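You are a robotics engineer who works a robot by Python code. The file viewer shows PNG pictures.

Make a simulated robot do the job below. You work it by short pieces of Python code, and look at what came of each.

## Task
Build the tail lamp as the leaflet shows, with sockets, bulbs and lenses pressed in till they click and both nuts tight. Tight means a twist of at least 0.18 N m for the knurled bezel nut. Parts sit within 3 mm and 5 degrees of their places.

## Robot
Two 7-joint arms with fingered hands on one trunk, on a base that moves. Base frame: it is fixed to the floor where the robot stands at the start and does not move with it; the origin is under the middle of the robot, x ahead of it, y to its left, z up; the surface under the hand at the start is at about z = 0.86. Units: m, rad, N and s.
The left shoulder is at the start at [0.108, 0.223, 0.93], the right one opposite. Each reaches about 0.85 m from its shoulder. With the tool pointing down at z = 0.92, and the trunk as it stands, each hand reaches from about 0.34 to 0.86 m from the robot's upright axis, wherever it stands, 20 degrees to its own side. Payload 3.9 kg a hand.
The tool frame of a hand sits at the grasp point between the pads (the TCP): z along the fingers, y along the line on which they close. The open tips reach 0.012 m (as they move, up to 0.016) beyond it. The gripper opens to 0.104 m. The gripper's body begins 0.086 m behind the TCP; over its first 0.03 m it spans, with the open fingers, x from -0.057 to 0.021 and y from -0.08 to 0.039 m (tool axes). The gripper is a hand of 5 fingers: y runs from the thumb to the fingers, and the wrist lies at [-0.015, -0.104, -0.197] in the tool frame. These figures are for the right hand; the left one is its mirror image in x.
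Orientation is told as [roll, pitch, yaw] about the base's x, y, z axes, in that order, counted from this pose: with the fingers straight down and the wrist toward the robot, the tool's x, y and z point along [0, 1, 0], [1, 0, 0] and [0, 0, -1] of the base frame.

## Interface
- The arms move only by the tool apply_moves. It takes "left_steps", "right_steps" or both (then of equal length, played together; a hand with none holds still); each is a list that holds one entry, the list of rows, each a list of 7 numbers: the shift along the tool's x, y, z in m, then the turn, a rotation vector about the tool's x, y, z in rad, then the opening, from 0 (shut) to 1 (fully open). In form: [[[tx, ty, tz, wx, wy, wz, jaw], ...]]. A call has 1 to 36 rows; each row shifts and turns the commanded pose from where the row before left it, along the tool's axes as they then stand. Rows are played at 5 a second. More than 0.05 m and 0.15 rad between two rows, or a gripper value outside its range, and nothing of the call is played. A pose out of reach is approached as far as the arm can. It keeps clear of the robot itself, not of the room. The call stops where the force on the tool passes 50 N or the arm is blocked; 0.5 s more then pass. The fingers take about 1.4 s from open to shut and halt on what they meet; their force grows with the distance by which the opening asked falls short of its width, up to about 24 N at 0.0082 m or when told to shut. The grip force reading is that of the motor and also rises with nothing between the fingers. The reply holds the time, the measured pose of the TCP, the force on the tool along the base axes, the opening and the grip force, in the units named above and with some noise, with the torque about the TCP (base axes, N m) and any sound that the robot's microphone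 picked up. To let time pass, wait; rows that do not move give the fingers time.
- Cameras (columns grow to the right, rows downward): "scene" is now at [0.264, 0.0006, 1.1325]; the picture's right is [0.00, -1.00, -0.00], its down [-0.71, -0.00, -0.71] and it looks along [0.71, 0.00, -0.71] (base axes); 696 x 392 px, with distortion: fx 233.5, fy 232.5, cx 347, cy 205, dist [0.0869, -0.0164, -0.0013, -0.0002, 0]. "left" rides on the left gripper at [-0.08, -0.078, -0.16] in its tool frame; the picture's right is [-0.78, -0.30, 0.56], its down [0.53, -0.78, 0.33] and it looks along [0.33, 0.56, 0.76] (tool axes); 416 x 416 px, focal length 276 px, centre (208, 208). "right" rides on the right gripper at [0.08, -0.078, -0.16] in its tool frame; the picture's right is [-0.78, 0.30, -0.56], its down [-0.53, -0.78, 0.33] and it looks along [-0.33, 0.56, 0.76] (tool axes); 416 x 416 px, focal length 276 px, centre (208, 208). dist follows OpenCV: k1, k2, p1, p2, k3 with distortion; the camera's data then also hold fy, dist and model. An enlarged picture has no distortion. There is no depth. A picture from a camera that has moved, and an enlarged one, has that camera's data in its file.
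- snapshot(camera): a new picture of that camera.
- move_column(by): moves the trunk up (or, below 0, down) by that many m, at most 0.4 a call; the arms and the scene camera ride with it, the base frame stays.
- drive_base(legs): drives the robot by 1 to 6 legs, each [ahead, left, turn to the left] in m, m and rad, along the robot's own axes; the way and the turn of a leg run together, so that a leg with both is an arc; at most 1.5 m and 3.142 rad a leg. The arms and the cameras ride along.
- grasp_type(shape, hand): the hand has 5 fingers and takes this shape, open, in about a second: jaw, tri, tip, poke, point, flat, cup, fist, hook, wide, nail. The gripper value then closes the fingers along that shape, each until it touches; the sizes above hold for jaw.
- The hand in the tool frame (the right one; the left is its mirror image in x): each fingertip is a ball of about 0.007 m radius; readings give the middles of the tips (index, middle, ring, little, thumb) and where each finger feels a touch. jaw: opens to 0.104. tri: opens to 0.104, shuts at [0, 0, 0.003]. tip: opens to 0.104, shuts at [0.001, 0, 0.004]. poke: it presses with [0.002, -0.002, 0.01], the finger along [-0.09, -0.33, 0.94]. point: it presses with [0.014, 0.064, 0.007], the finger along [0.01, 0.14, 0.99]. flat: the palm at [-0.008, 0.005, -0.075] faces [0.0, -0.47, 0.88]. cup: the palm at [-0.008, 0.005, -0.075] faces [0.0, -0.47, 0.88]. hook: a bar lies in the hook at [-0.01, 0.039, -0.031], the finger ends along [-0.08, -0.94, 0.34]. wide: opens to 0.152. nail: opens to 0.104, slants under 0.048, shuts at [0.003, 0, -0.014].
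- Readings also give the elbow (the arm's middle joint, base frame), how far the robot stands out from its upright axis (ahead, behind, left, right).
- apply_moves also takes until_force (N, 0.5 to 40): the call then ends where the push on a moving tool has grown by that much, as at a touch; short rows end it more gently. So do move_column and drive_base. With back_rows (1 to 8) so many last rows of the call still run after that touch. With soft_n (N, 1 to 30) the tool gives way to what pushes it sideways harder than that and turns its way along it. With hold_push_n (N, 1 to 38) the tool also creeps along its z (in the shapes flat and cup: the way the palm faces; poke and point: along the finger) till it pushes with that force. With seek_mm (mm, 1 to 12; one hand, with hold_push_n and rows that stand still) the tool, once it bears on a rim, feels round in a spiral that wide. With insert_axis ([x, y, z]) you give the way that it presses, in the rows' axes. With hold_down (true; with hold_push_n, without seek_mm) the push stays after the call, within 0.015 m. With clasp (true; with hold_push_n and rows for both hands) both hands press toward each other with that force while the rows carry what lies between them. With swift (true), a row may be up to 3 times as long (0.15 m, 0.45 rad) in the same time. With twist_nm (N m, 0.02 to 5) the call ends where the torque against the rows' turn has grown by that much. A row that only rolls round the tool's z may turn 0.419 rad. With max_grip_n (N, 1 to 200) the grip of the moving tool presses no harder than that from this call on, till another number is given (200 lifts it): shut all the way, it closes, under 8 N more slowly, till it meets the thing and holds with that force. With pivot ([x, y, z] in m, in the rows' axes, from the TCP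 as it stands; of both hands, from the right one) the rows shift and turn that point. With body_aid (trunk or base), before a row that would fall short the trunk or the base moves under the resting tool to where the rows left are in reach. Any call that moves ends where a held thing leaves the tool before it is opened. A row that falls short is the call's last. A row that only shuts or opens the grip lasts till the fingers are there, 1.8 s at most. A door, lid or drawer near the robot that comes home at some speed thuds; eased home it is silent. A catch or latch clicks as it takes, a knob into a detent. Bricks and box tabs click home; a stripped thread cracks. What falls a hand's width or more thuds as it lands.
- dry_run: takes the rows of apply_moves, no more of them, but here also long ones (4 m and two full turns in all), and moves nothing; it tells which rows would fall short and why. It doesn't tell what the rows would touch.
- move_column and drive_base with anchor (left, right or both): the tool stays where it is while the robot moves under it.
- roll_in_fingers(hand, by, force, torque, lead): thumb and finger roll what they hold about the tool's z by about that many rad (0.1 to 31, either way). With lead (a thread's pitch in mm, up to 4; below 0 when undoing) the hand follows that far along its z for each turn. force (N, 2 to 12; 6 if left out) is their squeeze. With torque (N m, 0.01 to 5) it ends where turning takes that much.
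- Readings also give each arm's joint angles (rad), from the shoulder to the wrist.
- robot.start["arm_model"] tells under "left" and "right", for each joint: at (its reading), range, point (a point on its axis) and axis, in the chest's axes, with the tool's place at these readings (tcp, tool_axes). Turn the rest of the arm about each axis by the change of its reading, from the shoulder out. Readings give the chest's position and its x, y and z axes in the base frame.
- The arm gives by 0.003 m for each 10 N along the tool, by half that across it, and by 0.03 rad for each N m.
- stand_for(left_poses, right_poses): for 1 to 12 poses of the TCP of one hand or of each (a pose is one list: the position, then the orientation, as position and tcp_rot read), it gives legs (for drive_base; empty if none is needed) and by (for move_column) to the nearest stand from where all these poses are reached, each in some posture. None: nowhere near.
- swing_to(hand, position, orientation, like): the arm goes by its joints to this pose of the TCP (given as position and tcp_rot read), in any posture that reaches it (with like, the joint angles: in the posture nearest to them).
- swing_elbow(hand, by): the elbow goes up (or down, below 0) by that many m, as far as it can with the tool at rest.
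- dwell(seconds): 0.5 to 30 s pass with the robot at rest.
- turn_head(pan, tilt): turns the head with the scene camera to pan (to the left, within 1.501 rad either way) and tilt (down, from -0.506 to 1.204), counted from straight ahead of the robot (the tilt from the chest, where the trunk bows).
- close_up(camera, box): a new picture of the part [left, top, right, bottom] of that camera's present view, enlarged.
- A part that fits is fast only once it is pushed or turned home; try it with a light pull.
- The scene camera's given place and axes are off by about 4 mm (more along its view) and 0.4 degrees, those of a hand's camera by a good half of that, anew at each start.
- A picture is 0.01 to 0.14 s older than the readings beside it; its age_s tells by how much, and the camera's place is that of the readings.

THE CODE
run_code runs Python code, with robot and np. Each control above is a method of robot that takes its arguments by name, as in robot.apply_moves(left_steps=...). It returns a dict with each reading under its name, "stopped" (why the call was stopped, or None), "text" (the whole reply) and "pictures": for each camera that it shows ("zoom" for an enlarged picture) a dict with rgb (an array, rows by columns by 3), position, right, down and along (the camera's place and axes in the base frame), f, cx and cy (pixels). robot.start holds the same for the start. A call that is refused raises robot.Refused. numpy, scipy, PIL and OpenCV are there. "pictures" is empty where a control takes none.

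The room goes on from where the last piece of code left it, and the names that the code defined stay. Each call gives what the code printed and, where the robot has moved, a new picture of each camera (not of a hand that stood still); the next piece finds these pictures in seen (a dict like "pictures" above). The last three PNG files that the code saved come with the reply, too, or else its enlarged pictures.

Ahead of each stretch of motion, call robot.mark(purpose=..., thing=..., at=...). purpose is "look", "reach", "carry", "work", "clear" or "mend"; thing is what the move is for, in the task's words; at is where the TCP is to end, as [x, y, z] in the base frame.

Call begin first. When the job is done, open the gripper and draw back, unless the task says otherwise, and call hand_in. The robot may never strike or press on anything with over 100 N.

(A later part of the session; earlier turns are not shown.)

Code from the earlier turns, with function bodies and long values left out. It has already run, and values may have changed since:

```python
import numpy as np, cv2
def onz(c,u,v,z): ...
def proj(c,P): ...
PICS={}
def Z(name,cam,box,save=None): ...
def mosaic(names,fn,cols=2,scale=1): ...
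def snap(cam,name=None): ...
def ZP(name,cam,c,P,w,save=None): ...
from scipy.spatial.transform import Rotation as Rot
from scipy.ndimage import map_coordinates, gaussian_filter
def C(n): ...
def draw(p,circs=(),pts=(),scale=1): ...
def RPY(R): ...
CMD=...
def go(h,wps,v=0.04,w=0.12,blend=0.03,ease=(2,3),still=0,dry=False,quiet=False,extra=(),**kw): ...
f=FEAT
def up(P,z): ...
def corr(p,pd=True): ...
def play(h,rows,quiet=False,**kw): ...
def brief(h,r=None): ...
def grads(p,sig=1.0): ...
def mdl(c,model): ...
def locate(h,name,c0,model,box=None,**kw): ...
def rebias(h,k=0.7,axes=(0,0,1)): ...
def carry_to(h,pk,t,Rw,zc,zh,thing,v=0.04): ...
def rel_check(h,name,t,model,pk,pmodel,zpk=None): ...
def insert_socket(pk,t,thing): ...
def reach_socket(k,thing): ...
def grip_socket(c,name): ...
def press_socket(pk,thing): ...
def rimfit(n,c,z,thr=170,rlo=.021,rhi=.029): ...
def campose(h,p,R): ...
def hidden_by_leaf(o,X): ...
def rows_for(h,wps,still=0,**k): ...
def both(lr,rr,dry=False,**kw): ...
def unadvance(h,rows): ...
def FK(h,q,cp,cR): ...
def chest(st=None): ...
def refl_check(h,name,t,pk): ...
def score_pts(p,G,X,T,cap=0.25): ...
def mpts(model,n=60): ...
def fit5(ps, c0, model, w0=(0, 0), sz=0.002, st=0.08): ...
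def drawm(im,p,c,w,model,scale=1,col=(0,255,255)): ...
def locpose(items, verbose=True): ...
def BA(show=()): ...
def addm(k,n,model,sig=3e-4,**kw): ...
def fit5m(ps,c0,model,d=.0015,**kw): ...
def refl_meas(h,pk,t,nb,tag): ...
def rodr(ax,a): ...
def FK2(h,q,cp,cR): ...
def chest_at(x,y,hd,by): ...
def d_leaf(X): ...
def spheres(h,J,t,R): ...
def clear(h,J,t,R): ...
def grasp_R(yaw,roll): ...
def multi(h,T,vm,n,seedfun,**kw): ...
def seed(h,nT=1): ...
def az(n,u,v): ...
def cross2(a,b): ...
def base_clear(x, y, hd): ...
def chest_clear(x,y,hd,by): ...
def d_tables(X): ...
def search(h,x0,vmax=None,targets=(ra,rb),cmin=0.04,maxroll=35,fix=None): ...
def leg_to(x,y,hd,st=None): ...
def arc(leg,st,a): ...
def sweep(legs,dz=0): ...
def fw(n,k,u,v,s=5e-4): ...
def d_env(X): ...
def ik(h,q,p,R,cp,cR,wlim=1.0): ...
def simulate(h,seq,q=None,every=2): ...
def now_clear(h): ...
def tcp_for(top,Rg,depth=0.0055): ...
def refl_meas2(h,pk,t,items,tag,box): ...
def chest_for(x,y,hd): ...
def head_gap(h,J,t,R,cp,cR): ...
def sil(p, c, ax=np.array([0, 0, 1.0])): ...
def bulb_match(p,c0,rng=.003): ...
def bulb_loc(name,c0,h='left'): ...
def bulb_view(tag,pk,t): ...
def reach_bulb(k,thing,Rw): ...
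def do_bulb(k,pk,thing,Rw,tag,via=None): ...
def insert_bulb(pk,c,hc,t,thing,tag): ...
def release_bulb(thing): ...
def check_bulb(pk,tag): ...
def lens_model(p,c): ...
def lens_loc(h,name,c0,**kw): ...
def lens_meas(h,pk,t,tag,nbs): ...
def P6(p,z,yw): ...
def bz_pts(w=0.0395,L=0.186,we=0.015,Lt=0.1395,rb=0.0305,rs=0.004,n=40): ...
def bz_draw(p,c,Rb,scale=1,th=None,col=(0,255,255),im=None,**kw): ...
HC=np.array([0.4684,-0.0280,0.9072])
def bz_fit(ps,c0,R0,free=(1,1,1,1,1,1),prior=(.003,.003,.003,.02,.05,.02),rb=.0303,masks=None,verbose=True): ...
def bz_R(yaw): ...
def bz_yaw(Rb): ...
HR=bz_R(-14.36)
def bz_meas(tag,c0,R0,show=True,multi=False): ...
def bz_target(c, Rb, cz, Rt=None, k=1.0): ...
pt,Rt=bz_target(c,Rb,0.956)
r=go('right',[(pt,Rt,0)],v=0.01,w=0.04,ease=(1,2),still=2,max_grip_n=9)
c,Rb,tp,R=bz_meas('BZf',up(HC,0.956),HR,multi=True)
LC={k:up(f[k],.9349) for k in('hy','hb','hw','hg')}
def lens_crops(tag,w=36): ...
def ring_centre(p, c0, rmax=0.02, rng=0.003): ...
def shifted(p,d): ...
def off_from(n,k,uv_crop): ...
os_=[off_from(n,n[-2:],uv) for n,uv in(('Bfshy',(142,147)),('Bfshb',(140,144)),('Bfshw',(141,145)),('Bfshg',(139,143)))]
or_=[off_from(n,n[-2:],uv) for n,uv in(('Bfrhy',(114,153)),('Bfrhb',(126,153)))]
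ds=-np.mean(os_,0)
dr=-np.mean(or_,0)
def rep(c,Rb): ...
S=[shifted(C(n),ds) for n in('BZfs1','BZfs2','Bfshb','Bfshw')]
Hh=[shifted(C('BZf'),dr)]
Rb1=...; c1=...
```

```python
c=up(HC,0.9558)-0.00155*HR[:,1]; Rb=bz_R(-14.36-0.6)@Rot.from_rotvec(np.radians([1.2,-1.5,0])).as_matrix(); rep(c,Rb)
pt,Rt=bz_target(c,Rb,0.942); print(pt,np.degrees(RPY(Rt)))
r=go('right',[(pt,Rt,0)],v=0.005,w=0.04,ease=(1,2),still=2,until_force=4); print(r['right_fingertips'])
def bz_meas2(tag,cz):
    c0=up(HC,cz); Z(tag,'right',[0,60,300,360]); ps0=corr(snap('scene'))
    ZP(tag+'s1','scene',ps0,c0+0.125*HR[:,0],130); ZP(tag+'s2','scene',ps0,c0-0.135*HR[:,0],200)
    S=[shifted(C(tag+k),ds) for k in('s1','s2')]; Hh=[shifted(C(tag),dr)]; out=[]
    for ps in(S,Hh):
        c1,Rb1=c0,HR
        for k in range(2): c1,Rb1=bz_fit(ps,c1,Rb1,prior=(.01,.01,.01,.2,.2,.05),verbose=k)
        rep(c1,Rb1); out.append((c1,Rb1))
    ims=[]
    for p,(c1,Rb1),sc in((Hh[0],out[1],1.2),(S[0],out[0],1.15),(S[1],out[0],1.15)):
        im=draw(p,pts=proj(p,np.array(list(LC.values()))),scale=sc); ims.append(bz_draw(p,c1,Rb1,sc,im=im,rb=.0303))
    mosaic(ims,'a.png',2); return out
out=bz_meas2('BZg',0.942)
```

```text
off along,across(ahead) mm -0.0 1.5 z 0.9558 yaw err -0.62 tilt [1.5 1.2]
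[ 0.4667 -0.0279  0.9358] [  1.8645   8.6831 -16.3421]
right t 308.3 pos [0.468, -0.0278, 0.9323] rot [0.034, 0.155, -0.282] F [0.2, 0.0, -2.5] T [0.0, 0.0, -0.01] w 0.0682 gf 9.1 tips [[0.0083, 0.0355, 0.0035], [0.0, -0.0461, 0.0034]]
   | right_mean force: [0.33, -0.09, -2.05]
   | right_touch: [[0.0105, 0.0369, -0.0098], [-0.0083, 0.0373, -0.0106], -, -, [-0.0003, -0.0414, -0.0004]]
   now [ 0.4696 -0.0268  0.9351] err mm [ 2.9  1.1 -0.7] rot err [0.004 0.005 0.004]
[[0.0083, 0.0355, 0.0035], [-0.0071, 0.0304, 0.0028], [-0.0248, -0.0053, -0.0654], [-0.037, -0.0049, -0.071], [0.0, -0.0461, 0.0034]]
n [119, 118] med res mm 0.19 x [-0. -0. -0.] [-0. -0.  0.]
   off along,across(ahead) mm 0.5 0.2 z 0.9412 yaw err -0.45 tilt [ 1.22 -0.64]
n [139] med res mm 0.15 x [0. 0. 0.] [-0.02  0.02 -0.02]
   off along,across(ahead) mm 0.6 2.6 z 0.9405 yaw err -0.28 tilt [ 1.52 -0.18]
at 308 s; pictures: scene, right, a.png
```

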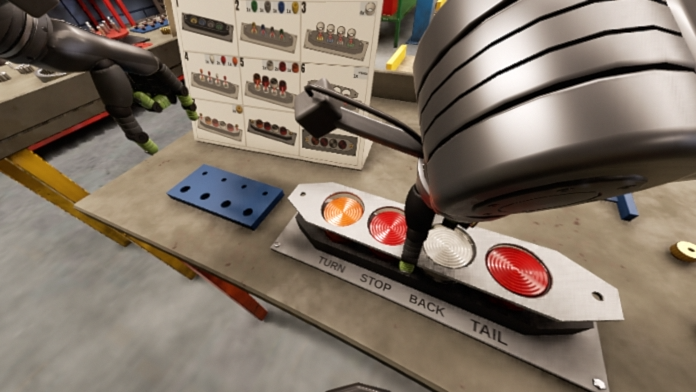

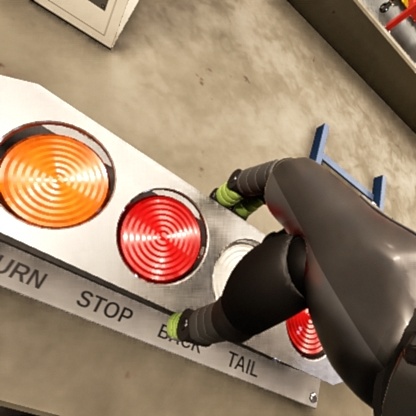

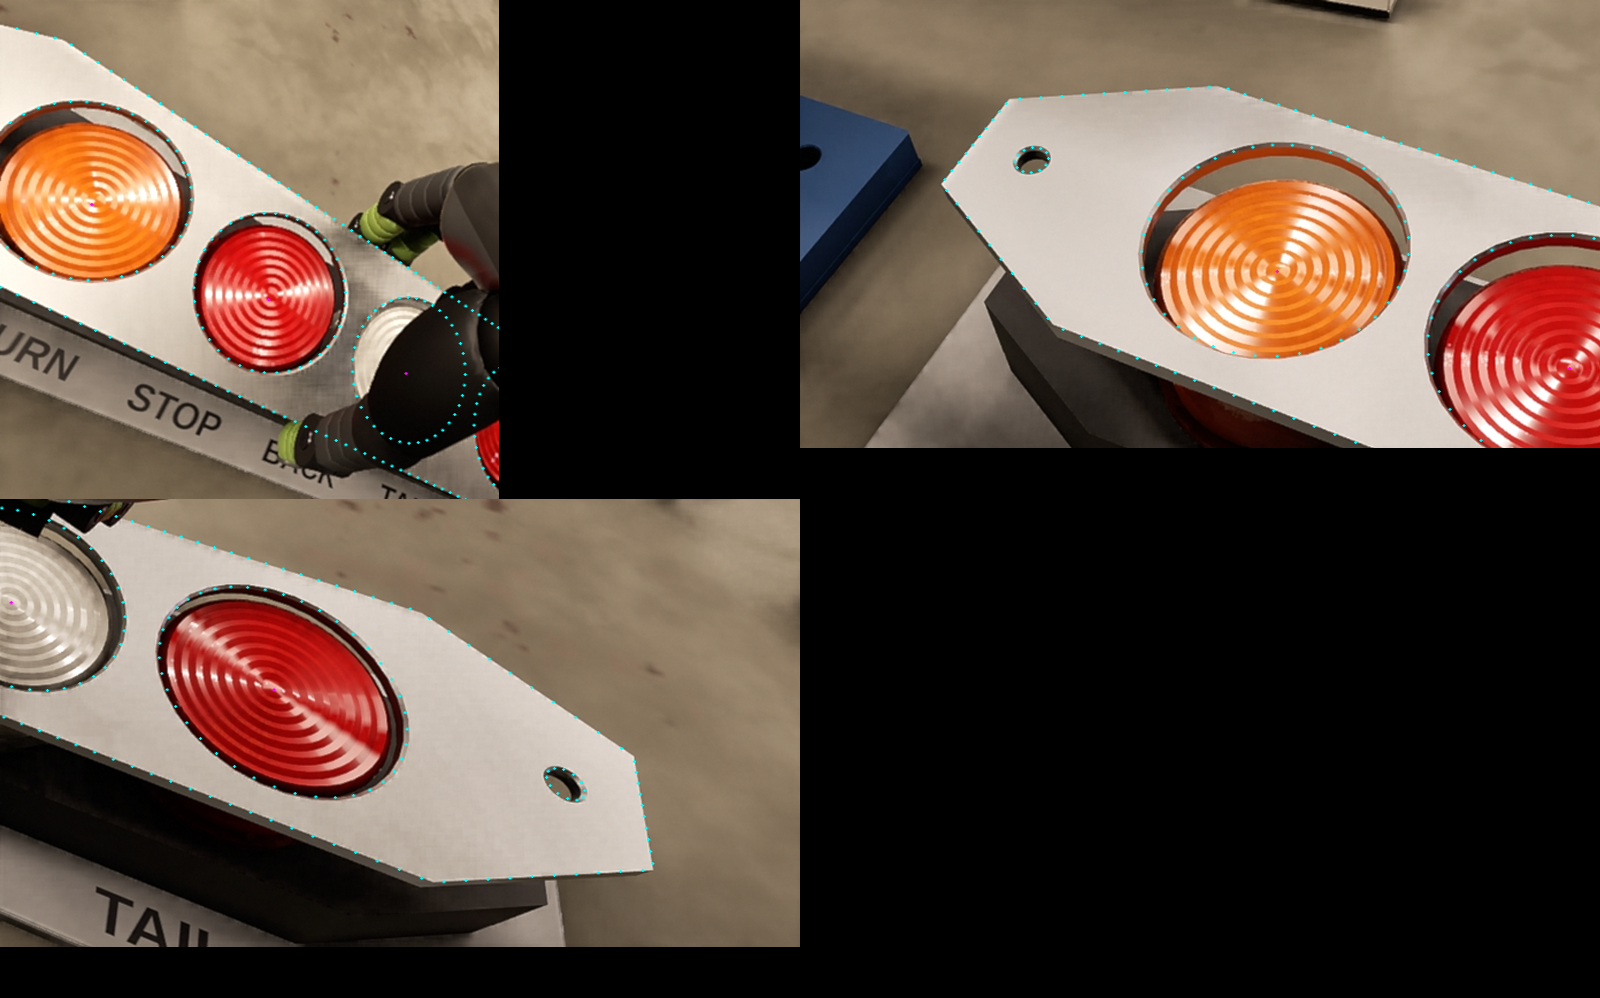

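```python
c=up(HC,0.941)+0.0005*HR[:,0]-0.0002*HR[:,1]; Rb=bz_R(-14.36-0.38)@Rot.from_rotvec(np.radians([-0.3,-1.3,0])).as_matrix(); rep(c,Rb)
pt,Rt=bz_target(c,Rb,0.940); pt2=pt-[0,0,0.0115]
r=go('right',[(pt,Rt,0),(pt2,Rt,0)],v=0.003,w=0.012,blend=0.001,ease=(0,1),still=2,until_force=3); print(r['right_fingertips'])
out=bz_meas2('BZh',0.9285)
```

```text
off along,across(ahead) mm 0.5 0.2 z 0.941 yaw err -0.38 tilt [ 1.3 -0.3]
right t 310.3 pos [0.4673, -0.0268, 0.922] rot [0.012, 0.158, -0.284] F [0.1, 0.4, -1.9] T [0.0, 0.02, 0.03] w 0.0692 gf 8.8 tips [[0.0083, 0.0355, 0.0035], [0.0, -0.0461, 0.0034]]
   | right_mean force: [0.32, -0.21, -1.61]
   | right_touch: [[0.0096, 0.0374, -0.0098], [-0.008, 0.0371, -0.0103], -, -, [0.0001, -0.0402, -0.0009]]
   now [ 0.4666 -0.0276  0.9233] err mm [ 0.3  0.9 -0. ] rot err [ 0.005  0.003 -0.004]
[[0.0083, 0.0355, 0.0035], [-0.0071, 0.0304, 0.0028], [-0.0248, -0.0053, -0.0654], [-0.037, -0.0049, -0.071], [0.0, -0.0461, 0.0034]]
n [108, 111] med res mm 0.21 x [-0. -0. -0.] [-0.01 -0.01  0.01]
   off along,across(ahead) mm 0.4 -0.6 z 0.9299 yaw err -0.12 tilt [-0.21 -0.53]
n [106] med res mm 0.16 x [ 0. -0. -0.] [-0.01 -0.03  0.02]
   off along,across(ahead) mm -0.9 -0.1 z 0.9282 yaw err 0.08 tilt [ 0.4  -0.83]
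at 310 s; pictures: scene, right, a.png
```

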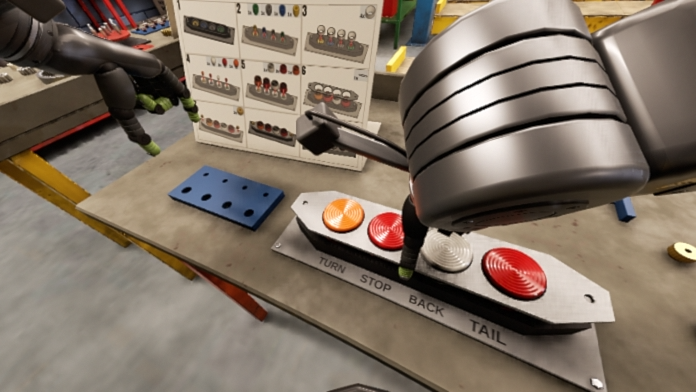

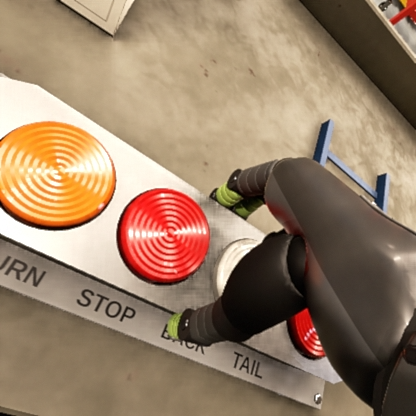

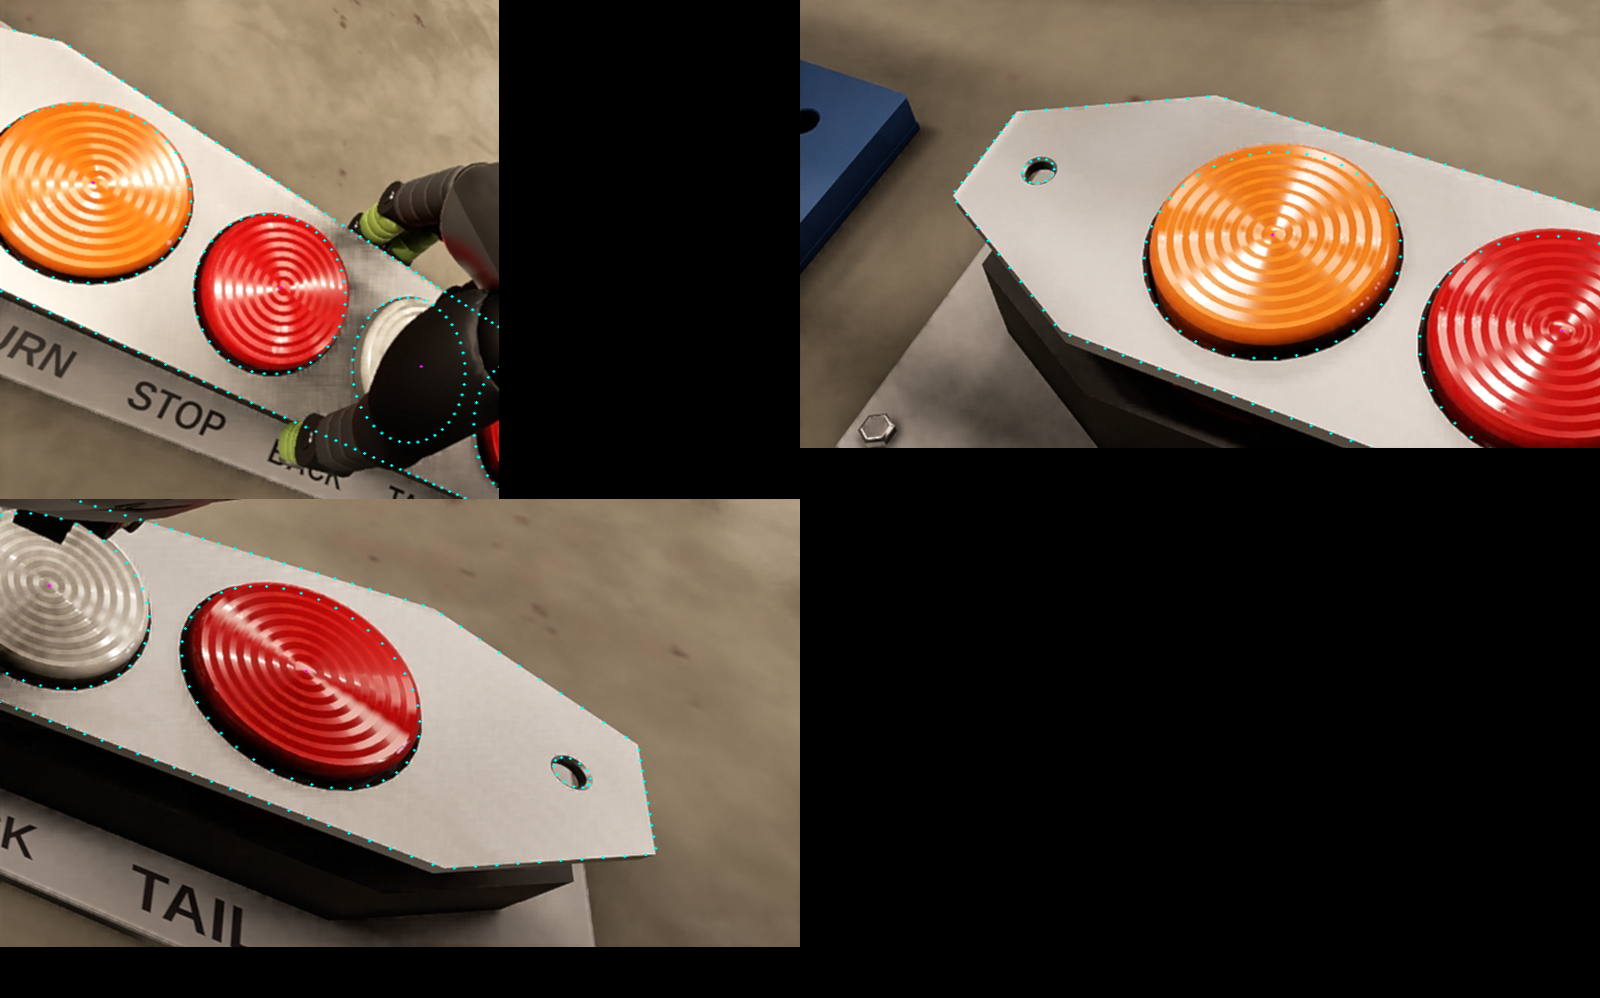

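```python
p,Rc=CMD['right']; p1=p-0.0004*HR[:,1]
r=go('right',[(p1-[0,0,.001],Rc,0),(p1-[0,0,.012],Rc,0)],v=0.002,blend=0.001,ease=(0,1),still=1,until_force=3); print(r['right_fingertips'],CMD['right'][0])
out=bz_meas2('BZi',0.9295-(p[2]-CMD['right'][0][2]))
```

```text
right t 311.7 pos [0.4673, -0.0272, 0.9167] rot [0.012, 0.156, -0.284] F [0.8, 0.0, -1.9] T [0.0, 0.03, 0.03] w 0.0693 gf 8.7 tips [[0.0083, 0.0355, 0.0035], [0.0, -0.0461, 0.0034]]
   | right_touch: [[0.01, 0.037, -0.01], [-0.008, 0.0373, -0.0089], -, -, [0.0003, -0.0397, -0.0013]]
   | stopped in row 4 (right hand): the force on the tool changed by as much as was asked; the commanded pose now lies on the row's line, as far along as the tool got
   now [ 0.4663 -0.0274  0.9206] err mm [-0.4  1.2  3.9] rot err [ 0.004  0.002 -0.003]
[[0.0083, 0.0355, 0.0035], [-0.0079, 0.0313, 0.0031], [-0.0248, -0.0053, -0.0654], [-0.037, -0.0049, -0.071], [0.0, -0.0461, 0.0034]] [ 0.4667 -0.0286  0.9167]
n [105, 97] med res mm 0.14 x [0.1 0.  0. ] [ 0.01  0.02 -0.02]
   off along,across(ahead) mm -0.0 -0.7 z 0.9265 yaw err 0.09 tilt [ 0.2  -0.54]
n [102] med res mm 0.12 x [0.  0.  0.1] [ 0.08 -0.04  0.  ]
   off along,across(ahead) mm -1.3 -0.3 z 0.9238 yaw err 0.13 tilt [ 0.51 -3.02]
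at 312 s; pictures: scene, right, a.png
```

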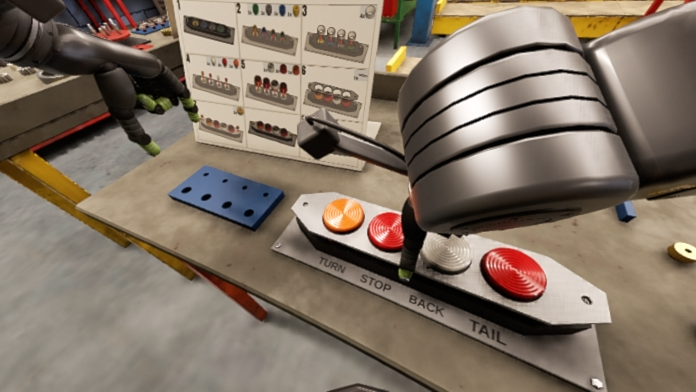

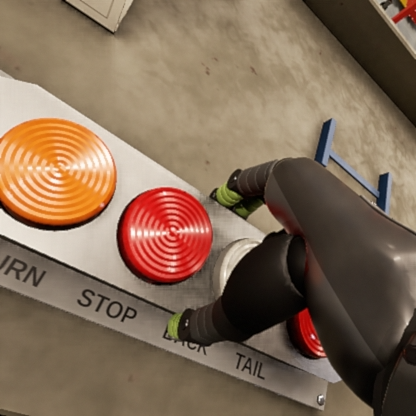

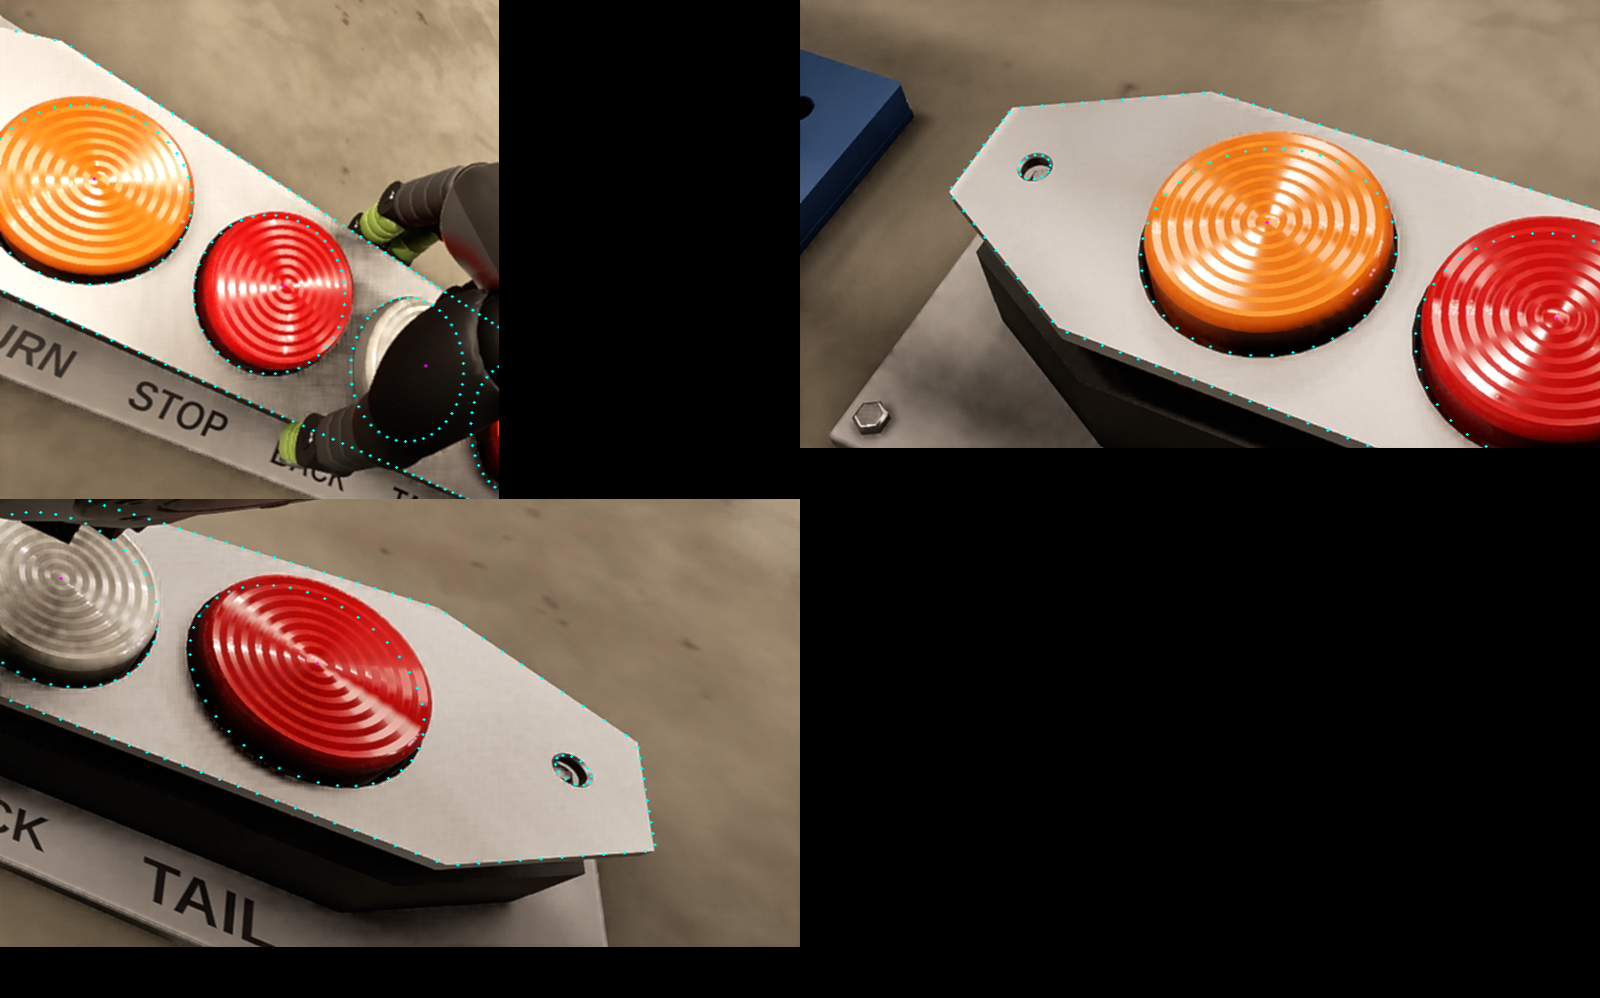

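```python
def stud_views(tag,c,Rb):
    ps0=corr(snap('scene')); ims=[]
    for k,sg in(('studL',1),('studR',-1)):
        p=shifted(corr(ZP(tag+k,'scene',ps0,f[k],116)),ds); u,v=proj(p,f[k])[0]; sc=4
        im=draw(p,circs=[(f[k],.003)],pts=[(u,v)],scale=sc); raw=draw(p,scale=sc)
        im=bz_draw(p,c,Rb,sc,im=im,rb=.0303,col=(255,128,0))
        U,V=int(sc*u),int(sc*v)
        for x in(raw,im): ims.append(np.pad(x,((200,200),(200,200),(0,0)))[V:V+400,U:U+400])
    mosaic(ims,'b.png',4)
stud_views('Si',*out[0])
```

```text
at 312 s; pictures: b.png
```

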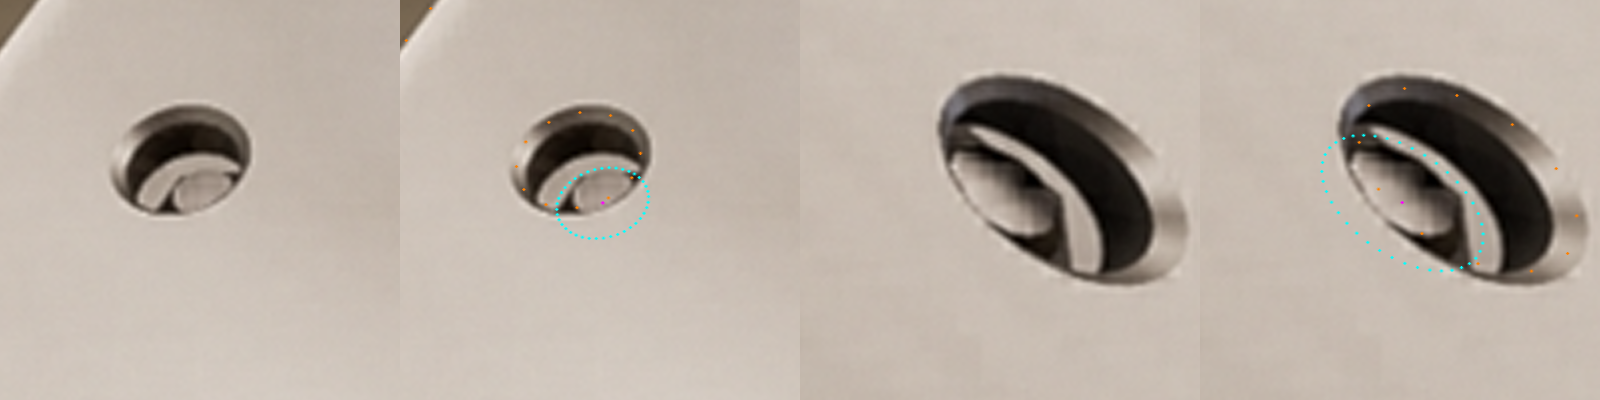

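```python
p,Rc=CMD['right']; p1=p-0.0006*HR[:,1]
r=go('right',[(p1-[0,0,.0005],Rc,0),(p1-[0,0,.007],Rc,0)],v=0.0015,blend=0.0003,ease=(0,1),still=1,until_force=6); print(r['right_fingertips'],CMD['right'][0])
out=bz_meas2('BZj',0.926-(p[2]-CMD['right'][0][2])); stud_views('Sj',*out[0])
```

```text
right t 313.1 pos [0.4683, -0.0279, 0.9167] rot [0.012, 0.155, -0.286] F [0.2, 1.3, 1.1] T [0.03, -0.07, 0.06] w 0.0658 gf 9.1 tips [[0.0077, 0.036, 0.0047], [-0.0004, -0.0458, 0.0035]]
   | right_touch: [[0.01, 0.0382, -0.0007], [-0.0084, 0.038, -0.0108], -, -, [0.0002, -0.0401, -0.001]]
   | stopped in row 4 (right hand): the force on the tool changed by as much as was asked; the commanded pose now lies on the row's line, as far along as the tool got
   now [ 0.4673 -0.028   0.9187] err mm [0.  0.7 2. ] rot err [ 0.003 -0.001 -0.004]
[[0.0077, 0.036, 0.0047], [-0.0079, 0.0313, 0.0031], [-0.0248, -0.0053, -0.0654], [-0.037, -0.0049, -0.071], [-0.0004, -0.0458, 0.0035]] [ 0.4673 -0.0287  0.9167]
n [100, 88] med res mm 0.12 x [-0. -0. -0.] [-0. -0.  0.]
   off along,across(ahead) mm -0.4 0.6 z 0.9263 yaw err -0.29 tilt [ 0.47 -0.31]
n [95] med res mm 0.14 x [0. 0. 0.] [ 0.01 -0.   -0.  ]
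   off along,across(ahead) mm -1.0 0.9 z 0.9247 yaw err -0.35 tilt [0.58 0.25]
at 313 s; pictures: scene, right, a.png, b.png
```

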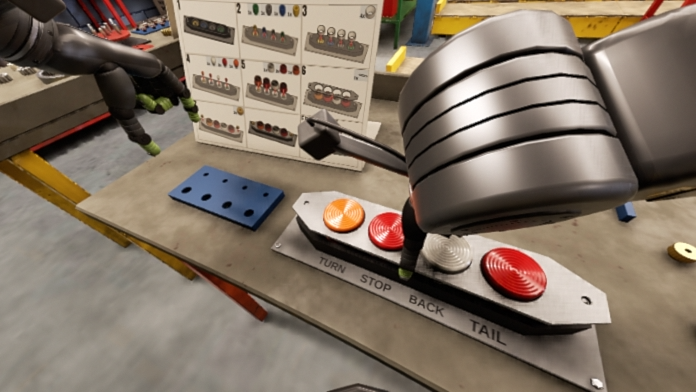

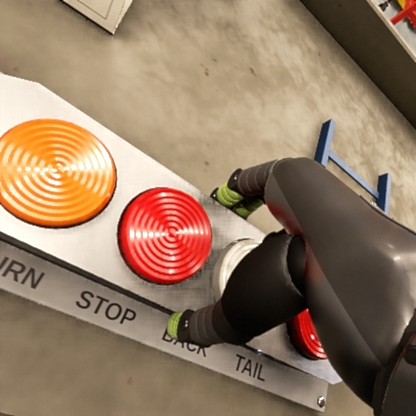

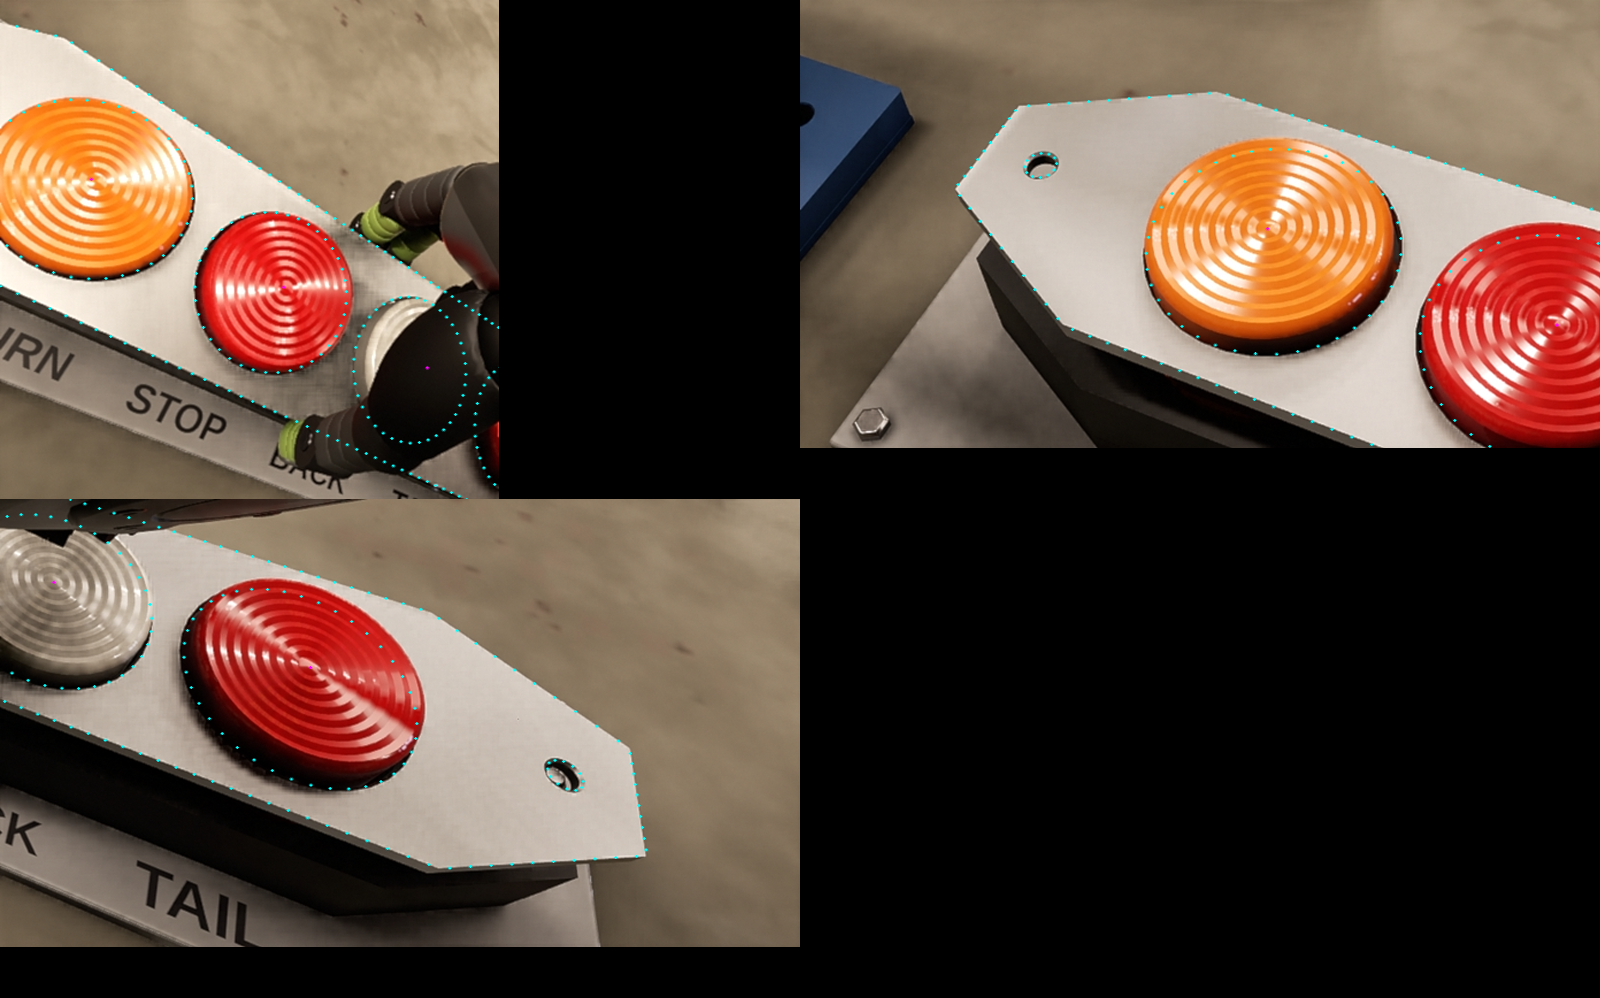

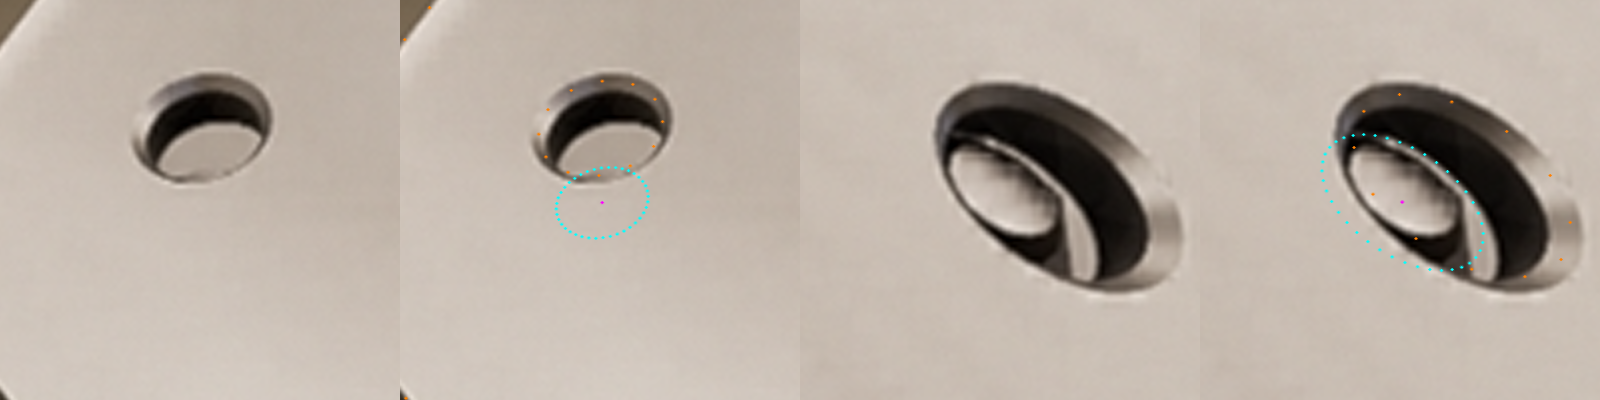

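```python
p,Rc=CMD['right']; piv=up(HC,0.924)-0.032*HR[:,1]
ptrue=np.array([0.4678,-0.0280,0.9190])   # where the TCP really is
wps=[]
for a in(0.0,2,4,6.5):
    D=Rot.from_rotvec(np.radians(0.15)*np.array([0,0,1.])).as_matrix()@Rot.from_rotvec(-np.radians(a)*HR[:,0]).as_matrix()
    wps.append((p+(piv+D@(ptrue-piv)-ptrue)+0.0005*HR[:,1]+[0,0,0.0005],D@Rc,0))
print([ (w[0].round(4),np.degrees(RPY(w[1])).round(1)) for w in wps])
go('right',wps,v=0.0015,w=0.018,blend=0,ease=(0,1),dry=True)
r=go('right',wps,v=0.0015,w=0.018,blend=0,ease=(0,1),still=1,until_force=6); print(r['right_fingertips'],CMD['right'][0])
ps0=corr(snap('scene')); ZP('Bk1','scene',ps0,up(HC,.92)+0.125*HR[:,0],130); ZP('Bk2','scene',ps0,up(HC,.92)-0.135*HR[:,0],200)
S=[shifted(C(k),ds) for k in('Bk1','Bk2')]; c1,Rb1=up(HC,.9225),HR@Rot.from_rotvec(np.radians([-6,0,0])).as_matrix()
for k in range(2): c1,Rb1=bz_fit(S,c1,Rb1,prior=(.01,.01,.01,.2,.2,.05))
rep(c1,Rb1); mosaic([bz_draw(p_,c1,Rb1,1.15,rb=.0303) for p_ in S],'a.png',2); stud_views('Sk',c1,Rb1)
```

```text
[(array([ 0.4668, -0.0287,  0.9172]), array([  0.5,   8.9, -16. ])), (array([ 0.467 , -0.0287,  0.9161]), array([  0.6,   6.9, -16. ])), (array([ 0.4672, -0.0288,  0.9149]), array([  0.7,   4.9, -16. ])), (array([ 0.4675, -0.0289,  0.9135]), array([  0.7,   2.4, -16. ]))]
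8 rows: every row is in reach
right fingertips at the last pose, as now bent (base frame): [[0.505, -0.03, 0.908], [0.496, -0.044, 0.909], [0.46, -0.052, 0.978], [0.457, -0.064, 0.983], [0.426, -0.016, 0.912]]
right t 315.0 pos [0.4697, -0.0275, 0.913] rot [0.018, 0.048, -0.274] F [0.4, 0.7, -1.6] T [0.0, -0.02, -0.05] w 0.0653 gf 9.0 tips [[0.0077, 0.036, 0.0047], [-0.0004, -0.0458, 0.0035]]
   | right_touch: [[0.0091, 0.0369, -0.0107], [-0.0084, 0.0368, -0.0104], -, -, [0.0002, -0.0408, -0.0012]]
   now [ 0.4672 -0.0271  0.9163] err mm [-0.3  1.8  2.8] rot err [0.005 0.006 0.003]
[[0.0077, 0.036, 0.0047], [-0.0079, 0.0313, 0.0031], [-0.0248, -0.0053, -0.0654], [-0.037, -0.0049, -0.071], [-0.0004, -0.0458, 0.0035]] [ 0.4675 -0.0289  0.9135]
n [97, 40] med res mm 0.12 x [-0.9  0.1 -0.1] [ 0.29 -1.52 -0.1 ]
n [97, 40] med res mm 0.12 x [0. 0. 0.] [ 0.  0. -0.]
   off along,across(ahead) mm -0.9 -0.1 z 0.9224 yaw err 0.06 tilt [ 1.52 -5.7 ]
at 315 s; pictures: scene, right, a.png, b.png
```

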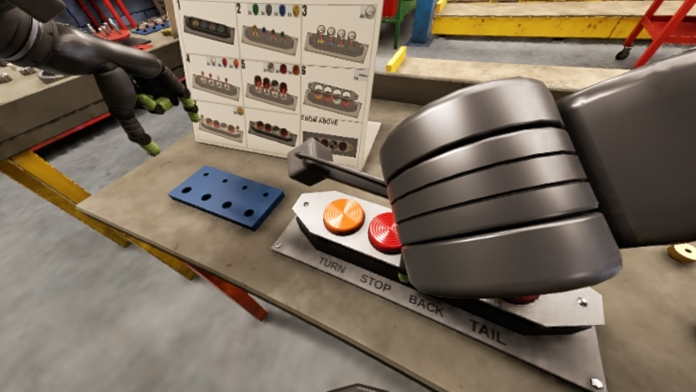

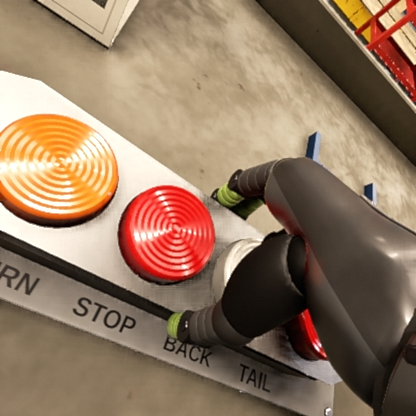

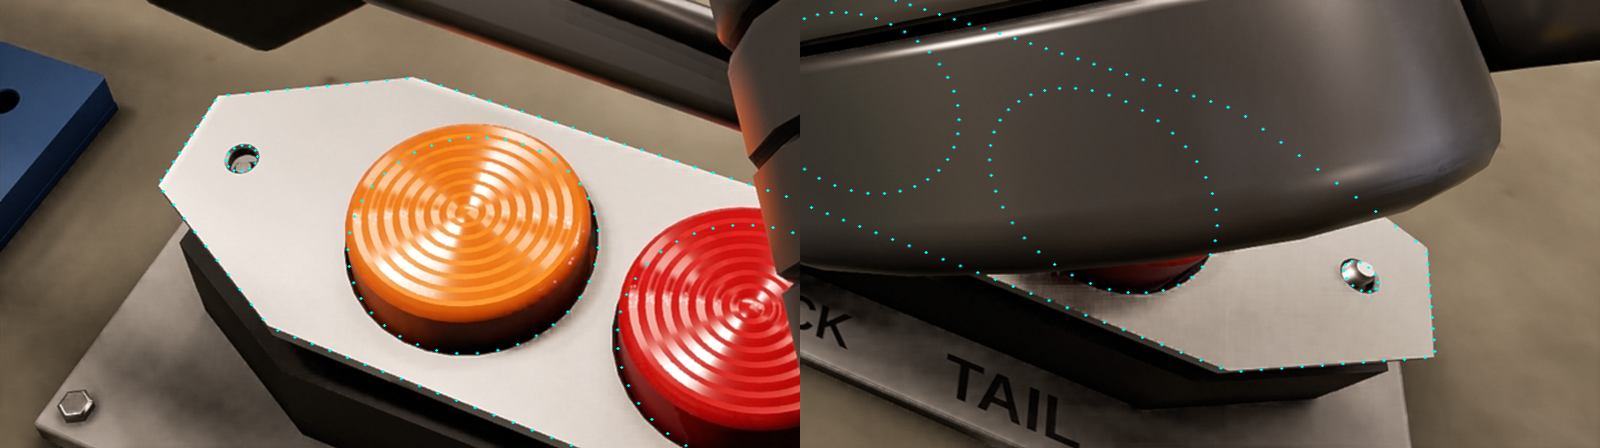

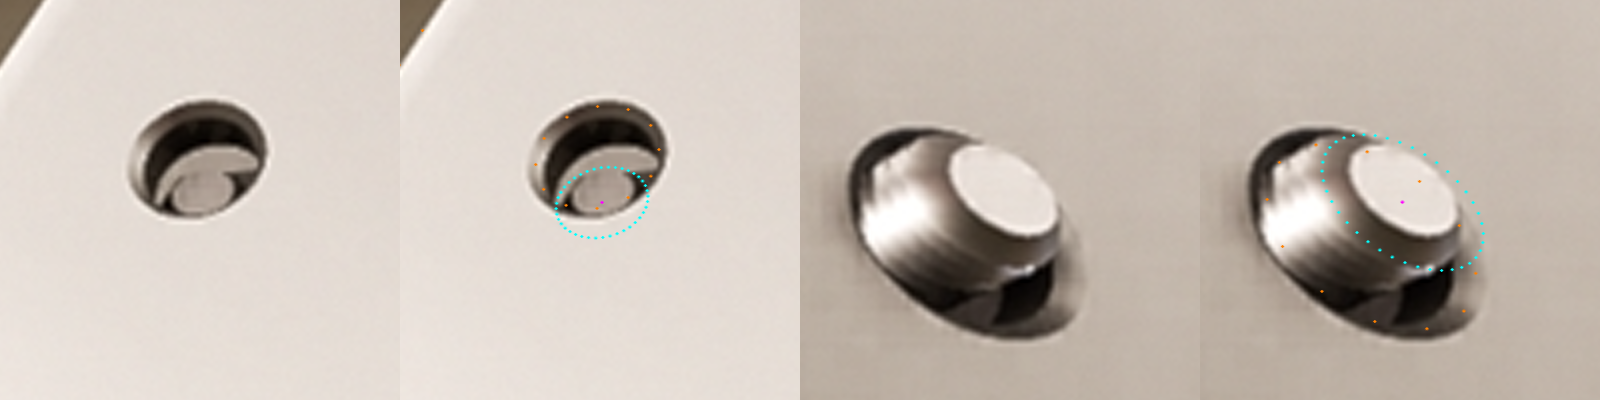

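```python
robot.mark(purpose='clear',thing='bezel on the lamp',at=[0.468,-0.028,0.916])
r=play('right',[[0,0,0,0,0,0,j] for j in(0.62,0.68,0.74,0.80,0.86,0.92,0.97,1.0,1.0)]); print(r['right_fingertips'],r.get('heard'))
ps0=corr(snap('scene')); ZP('Bl1','scene',ps0,up(HC,.91)+0.125*HR[:,0],130); ZP('Bl2','scene',ps0,up(HC,.91)-0.135*HR[:,0],200)
S=[shifted(C(k),ds) for k in('Bl1','Bl2')]; c1,Rb1=up(HC,.9075),HR
for k in range(2): c1,Rb1=bz_fit(S,c1,Rb1,prior=(.01,.01,.01,.2,.2,.05))
rep(c1,Rb1); mosaic([bz_draw(p_,c1,Rb1,1.15,rb=.0303) for p_ in S],'a.png',2)
```

```text
right t 318.8 pos [0.4699, -0.0277, 0.9131] rot [0.018, 0.048, -0.274] F [0.9, 0.6, 0.0] T [-0.01, -0.02, 0.0] w 0.099 gf 0.1 tips [[0.0092, 0.0581, 0.0028], [0.0001, -0.0589, 0.0023]]
   | right_mean force: [0.15, 0.11, -0.25]
   now [ 0.4674 -0.0272  0.9164] err mm [-0.1  1.7  2.8] rot err [0.006 0.006 0.003]
[[0.0092, 0.0581, 0.0028], [-0.009, 0.0587, 0.0042], [-0.0257, -0.0072, -0.0564], [-0.0362, -0.0078, -0.0618], [0.0001, -0.0589, 0.0023]] None
n [74, 40] med res mm 0.15 x [-0.4  0.3  0.8] [ 0.95 -0.18  0.14]
n [73, 40] med res mm 0.15 x [-0.  0.  0.] [ 0.01 -0.01  0.  ]
   off along,across(ahead) mm -0.4 -0.3 z 0.9084 yaw err 0.14 tilt [0.19 0.96]
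at 319 s; pictures: scene, right, a.png
```

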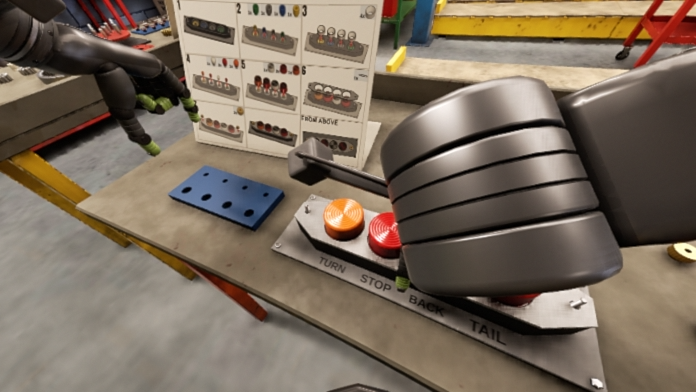

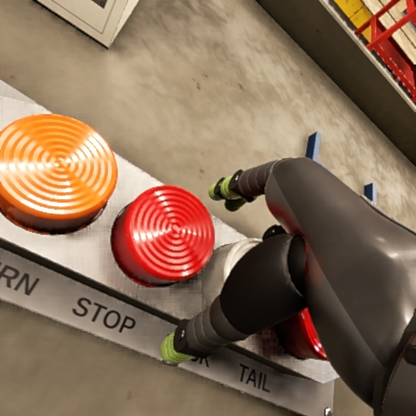

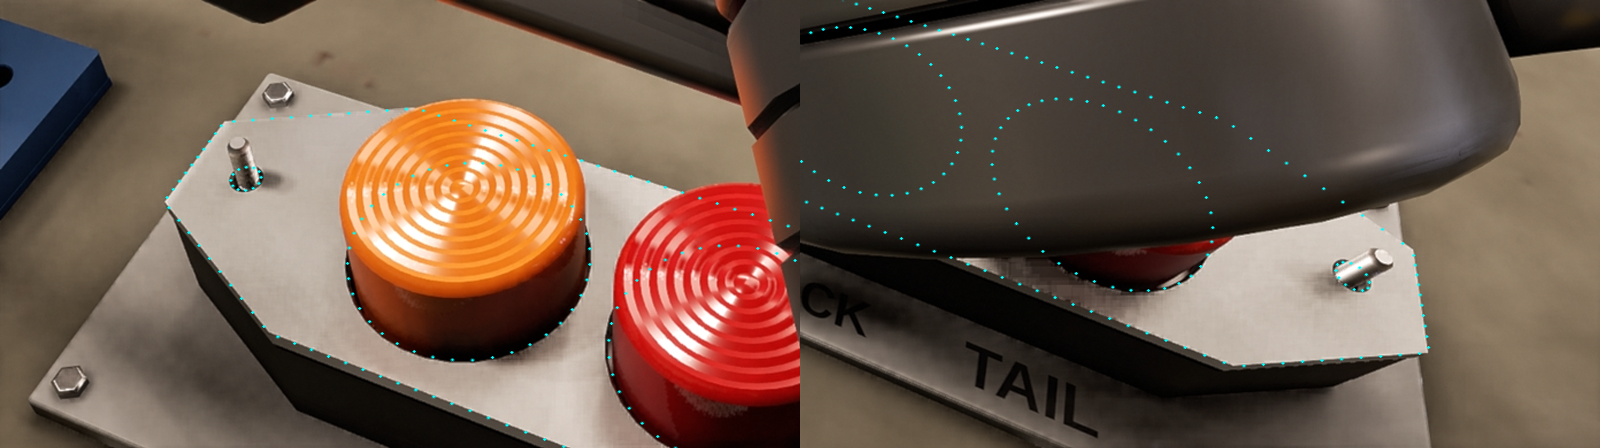

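```python
ps0=corr(snap('scene')); ZP('thr','scene',ps0,up(f['studR'],.915),116)
cands=[]
for n,p in PICS.items():
    try: q=corr(p)
    except Exception: continue
    for k in('n1','n2'):
        d=(f[k]-q['position'])@q['along']
        if d<=0.05: continue
        u,v=proj(q,f[k])[0]; H,W=q['rgb'].shape[:2]; s=q['f']/d
        if 20<u<W-20 and 20<v<H-20:
            col=q['rgb'][int(v)-int(.007*s):int(v)+int(.007*s)+1,int(u)-int(.007*s):int(u)+int(.007*s)+1].reshape(-1,3).mean(0)
            if col[0]>120 and col[2]<0.8*col[0]: cands.append((s,n,k,u,v))
cands.sort(reverse=True); ims=[]
for s,n,k,u,v in cands[:9]:
    w=int(.025*s); im=np.pad(PICS[n]['rgb'],((w,w),(w,w),(0,0)))[int(v):int(v)+2*w,int(u):int(u)+2*w]; ims.append(cv2.resize(im,(330,330),interpolation=cv2.INTER_CUBIC)); print(n,k,round(s))
u,v=proj(C('thr'),up(f['studR'],.915))[0]; ims.append(cv2.resize(PICS['thr']['rgb'][int(v)-70:int(v)+70,int(u)-70:int(u)+70],(330,330),interpolation=cv2.INTER_CUBIC))
mosaic(ims,'a.png',5)
```

```text
Lg_n2 n2 7020
Lg_n1 n1 5444
R4_n1 n1 5006
ZR_stud n2 3231
ZR_b n2 3094
S7_bz2 n1 2934
ZR_bz2 n1 2825
ZR_b n1 2679
S5_n n2 1743
at 319 s; pictures: a.png
```

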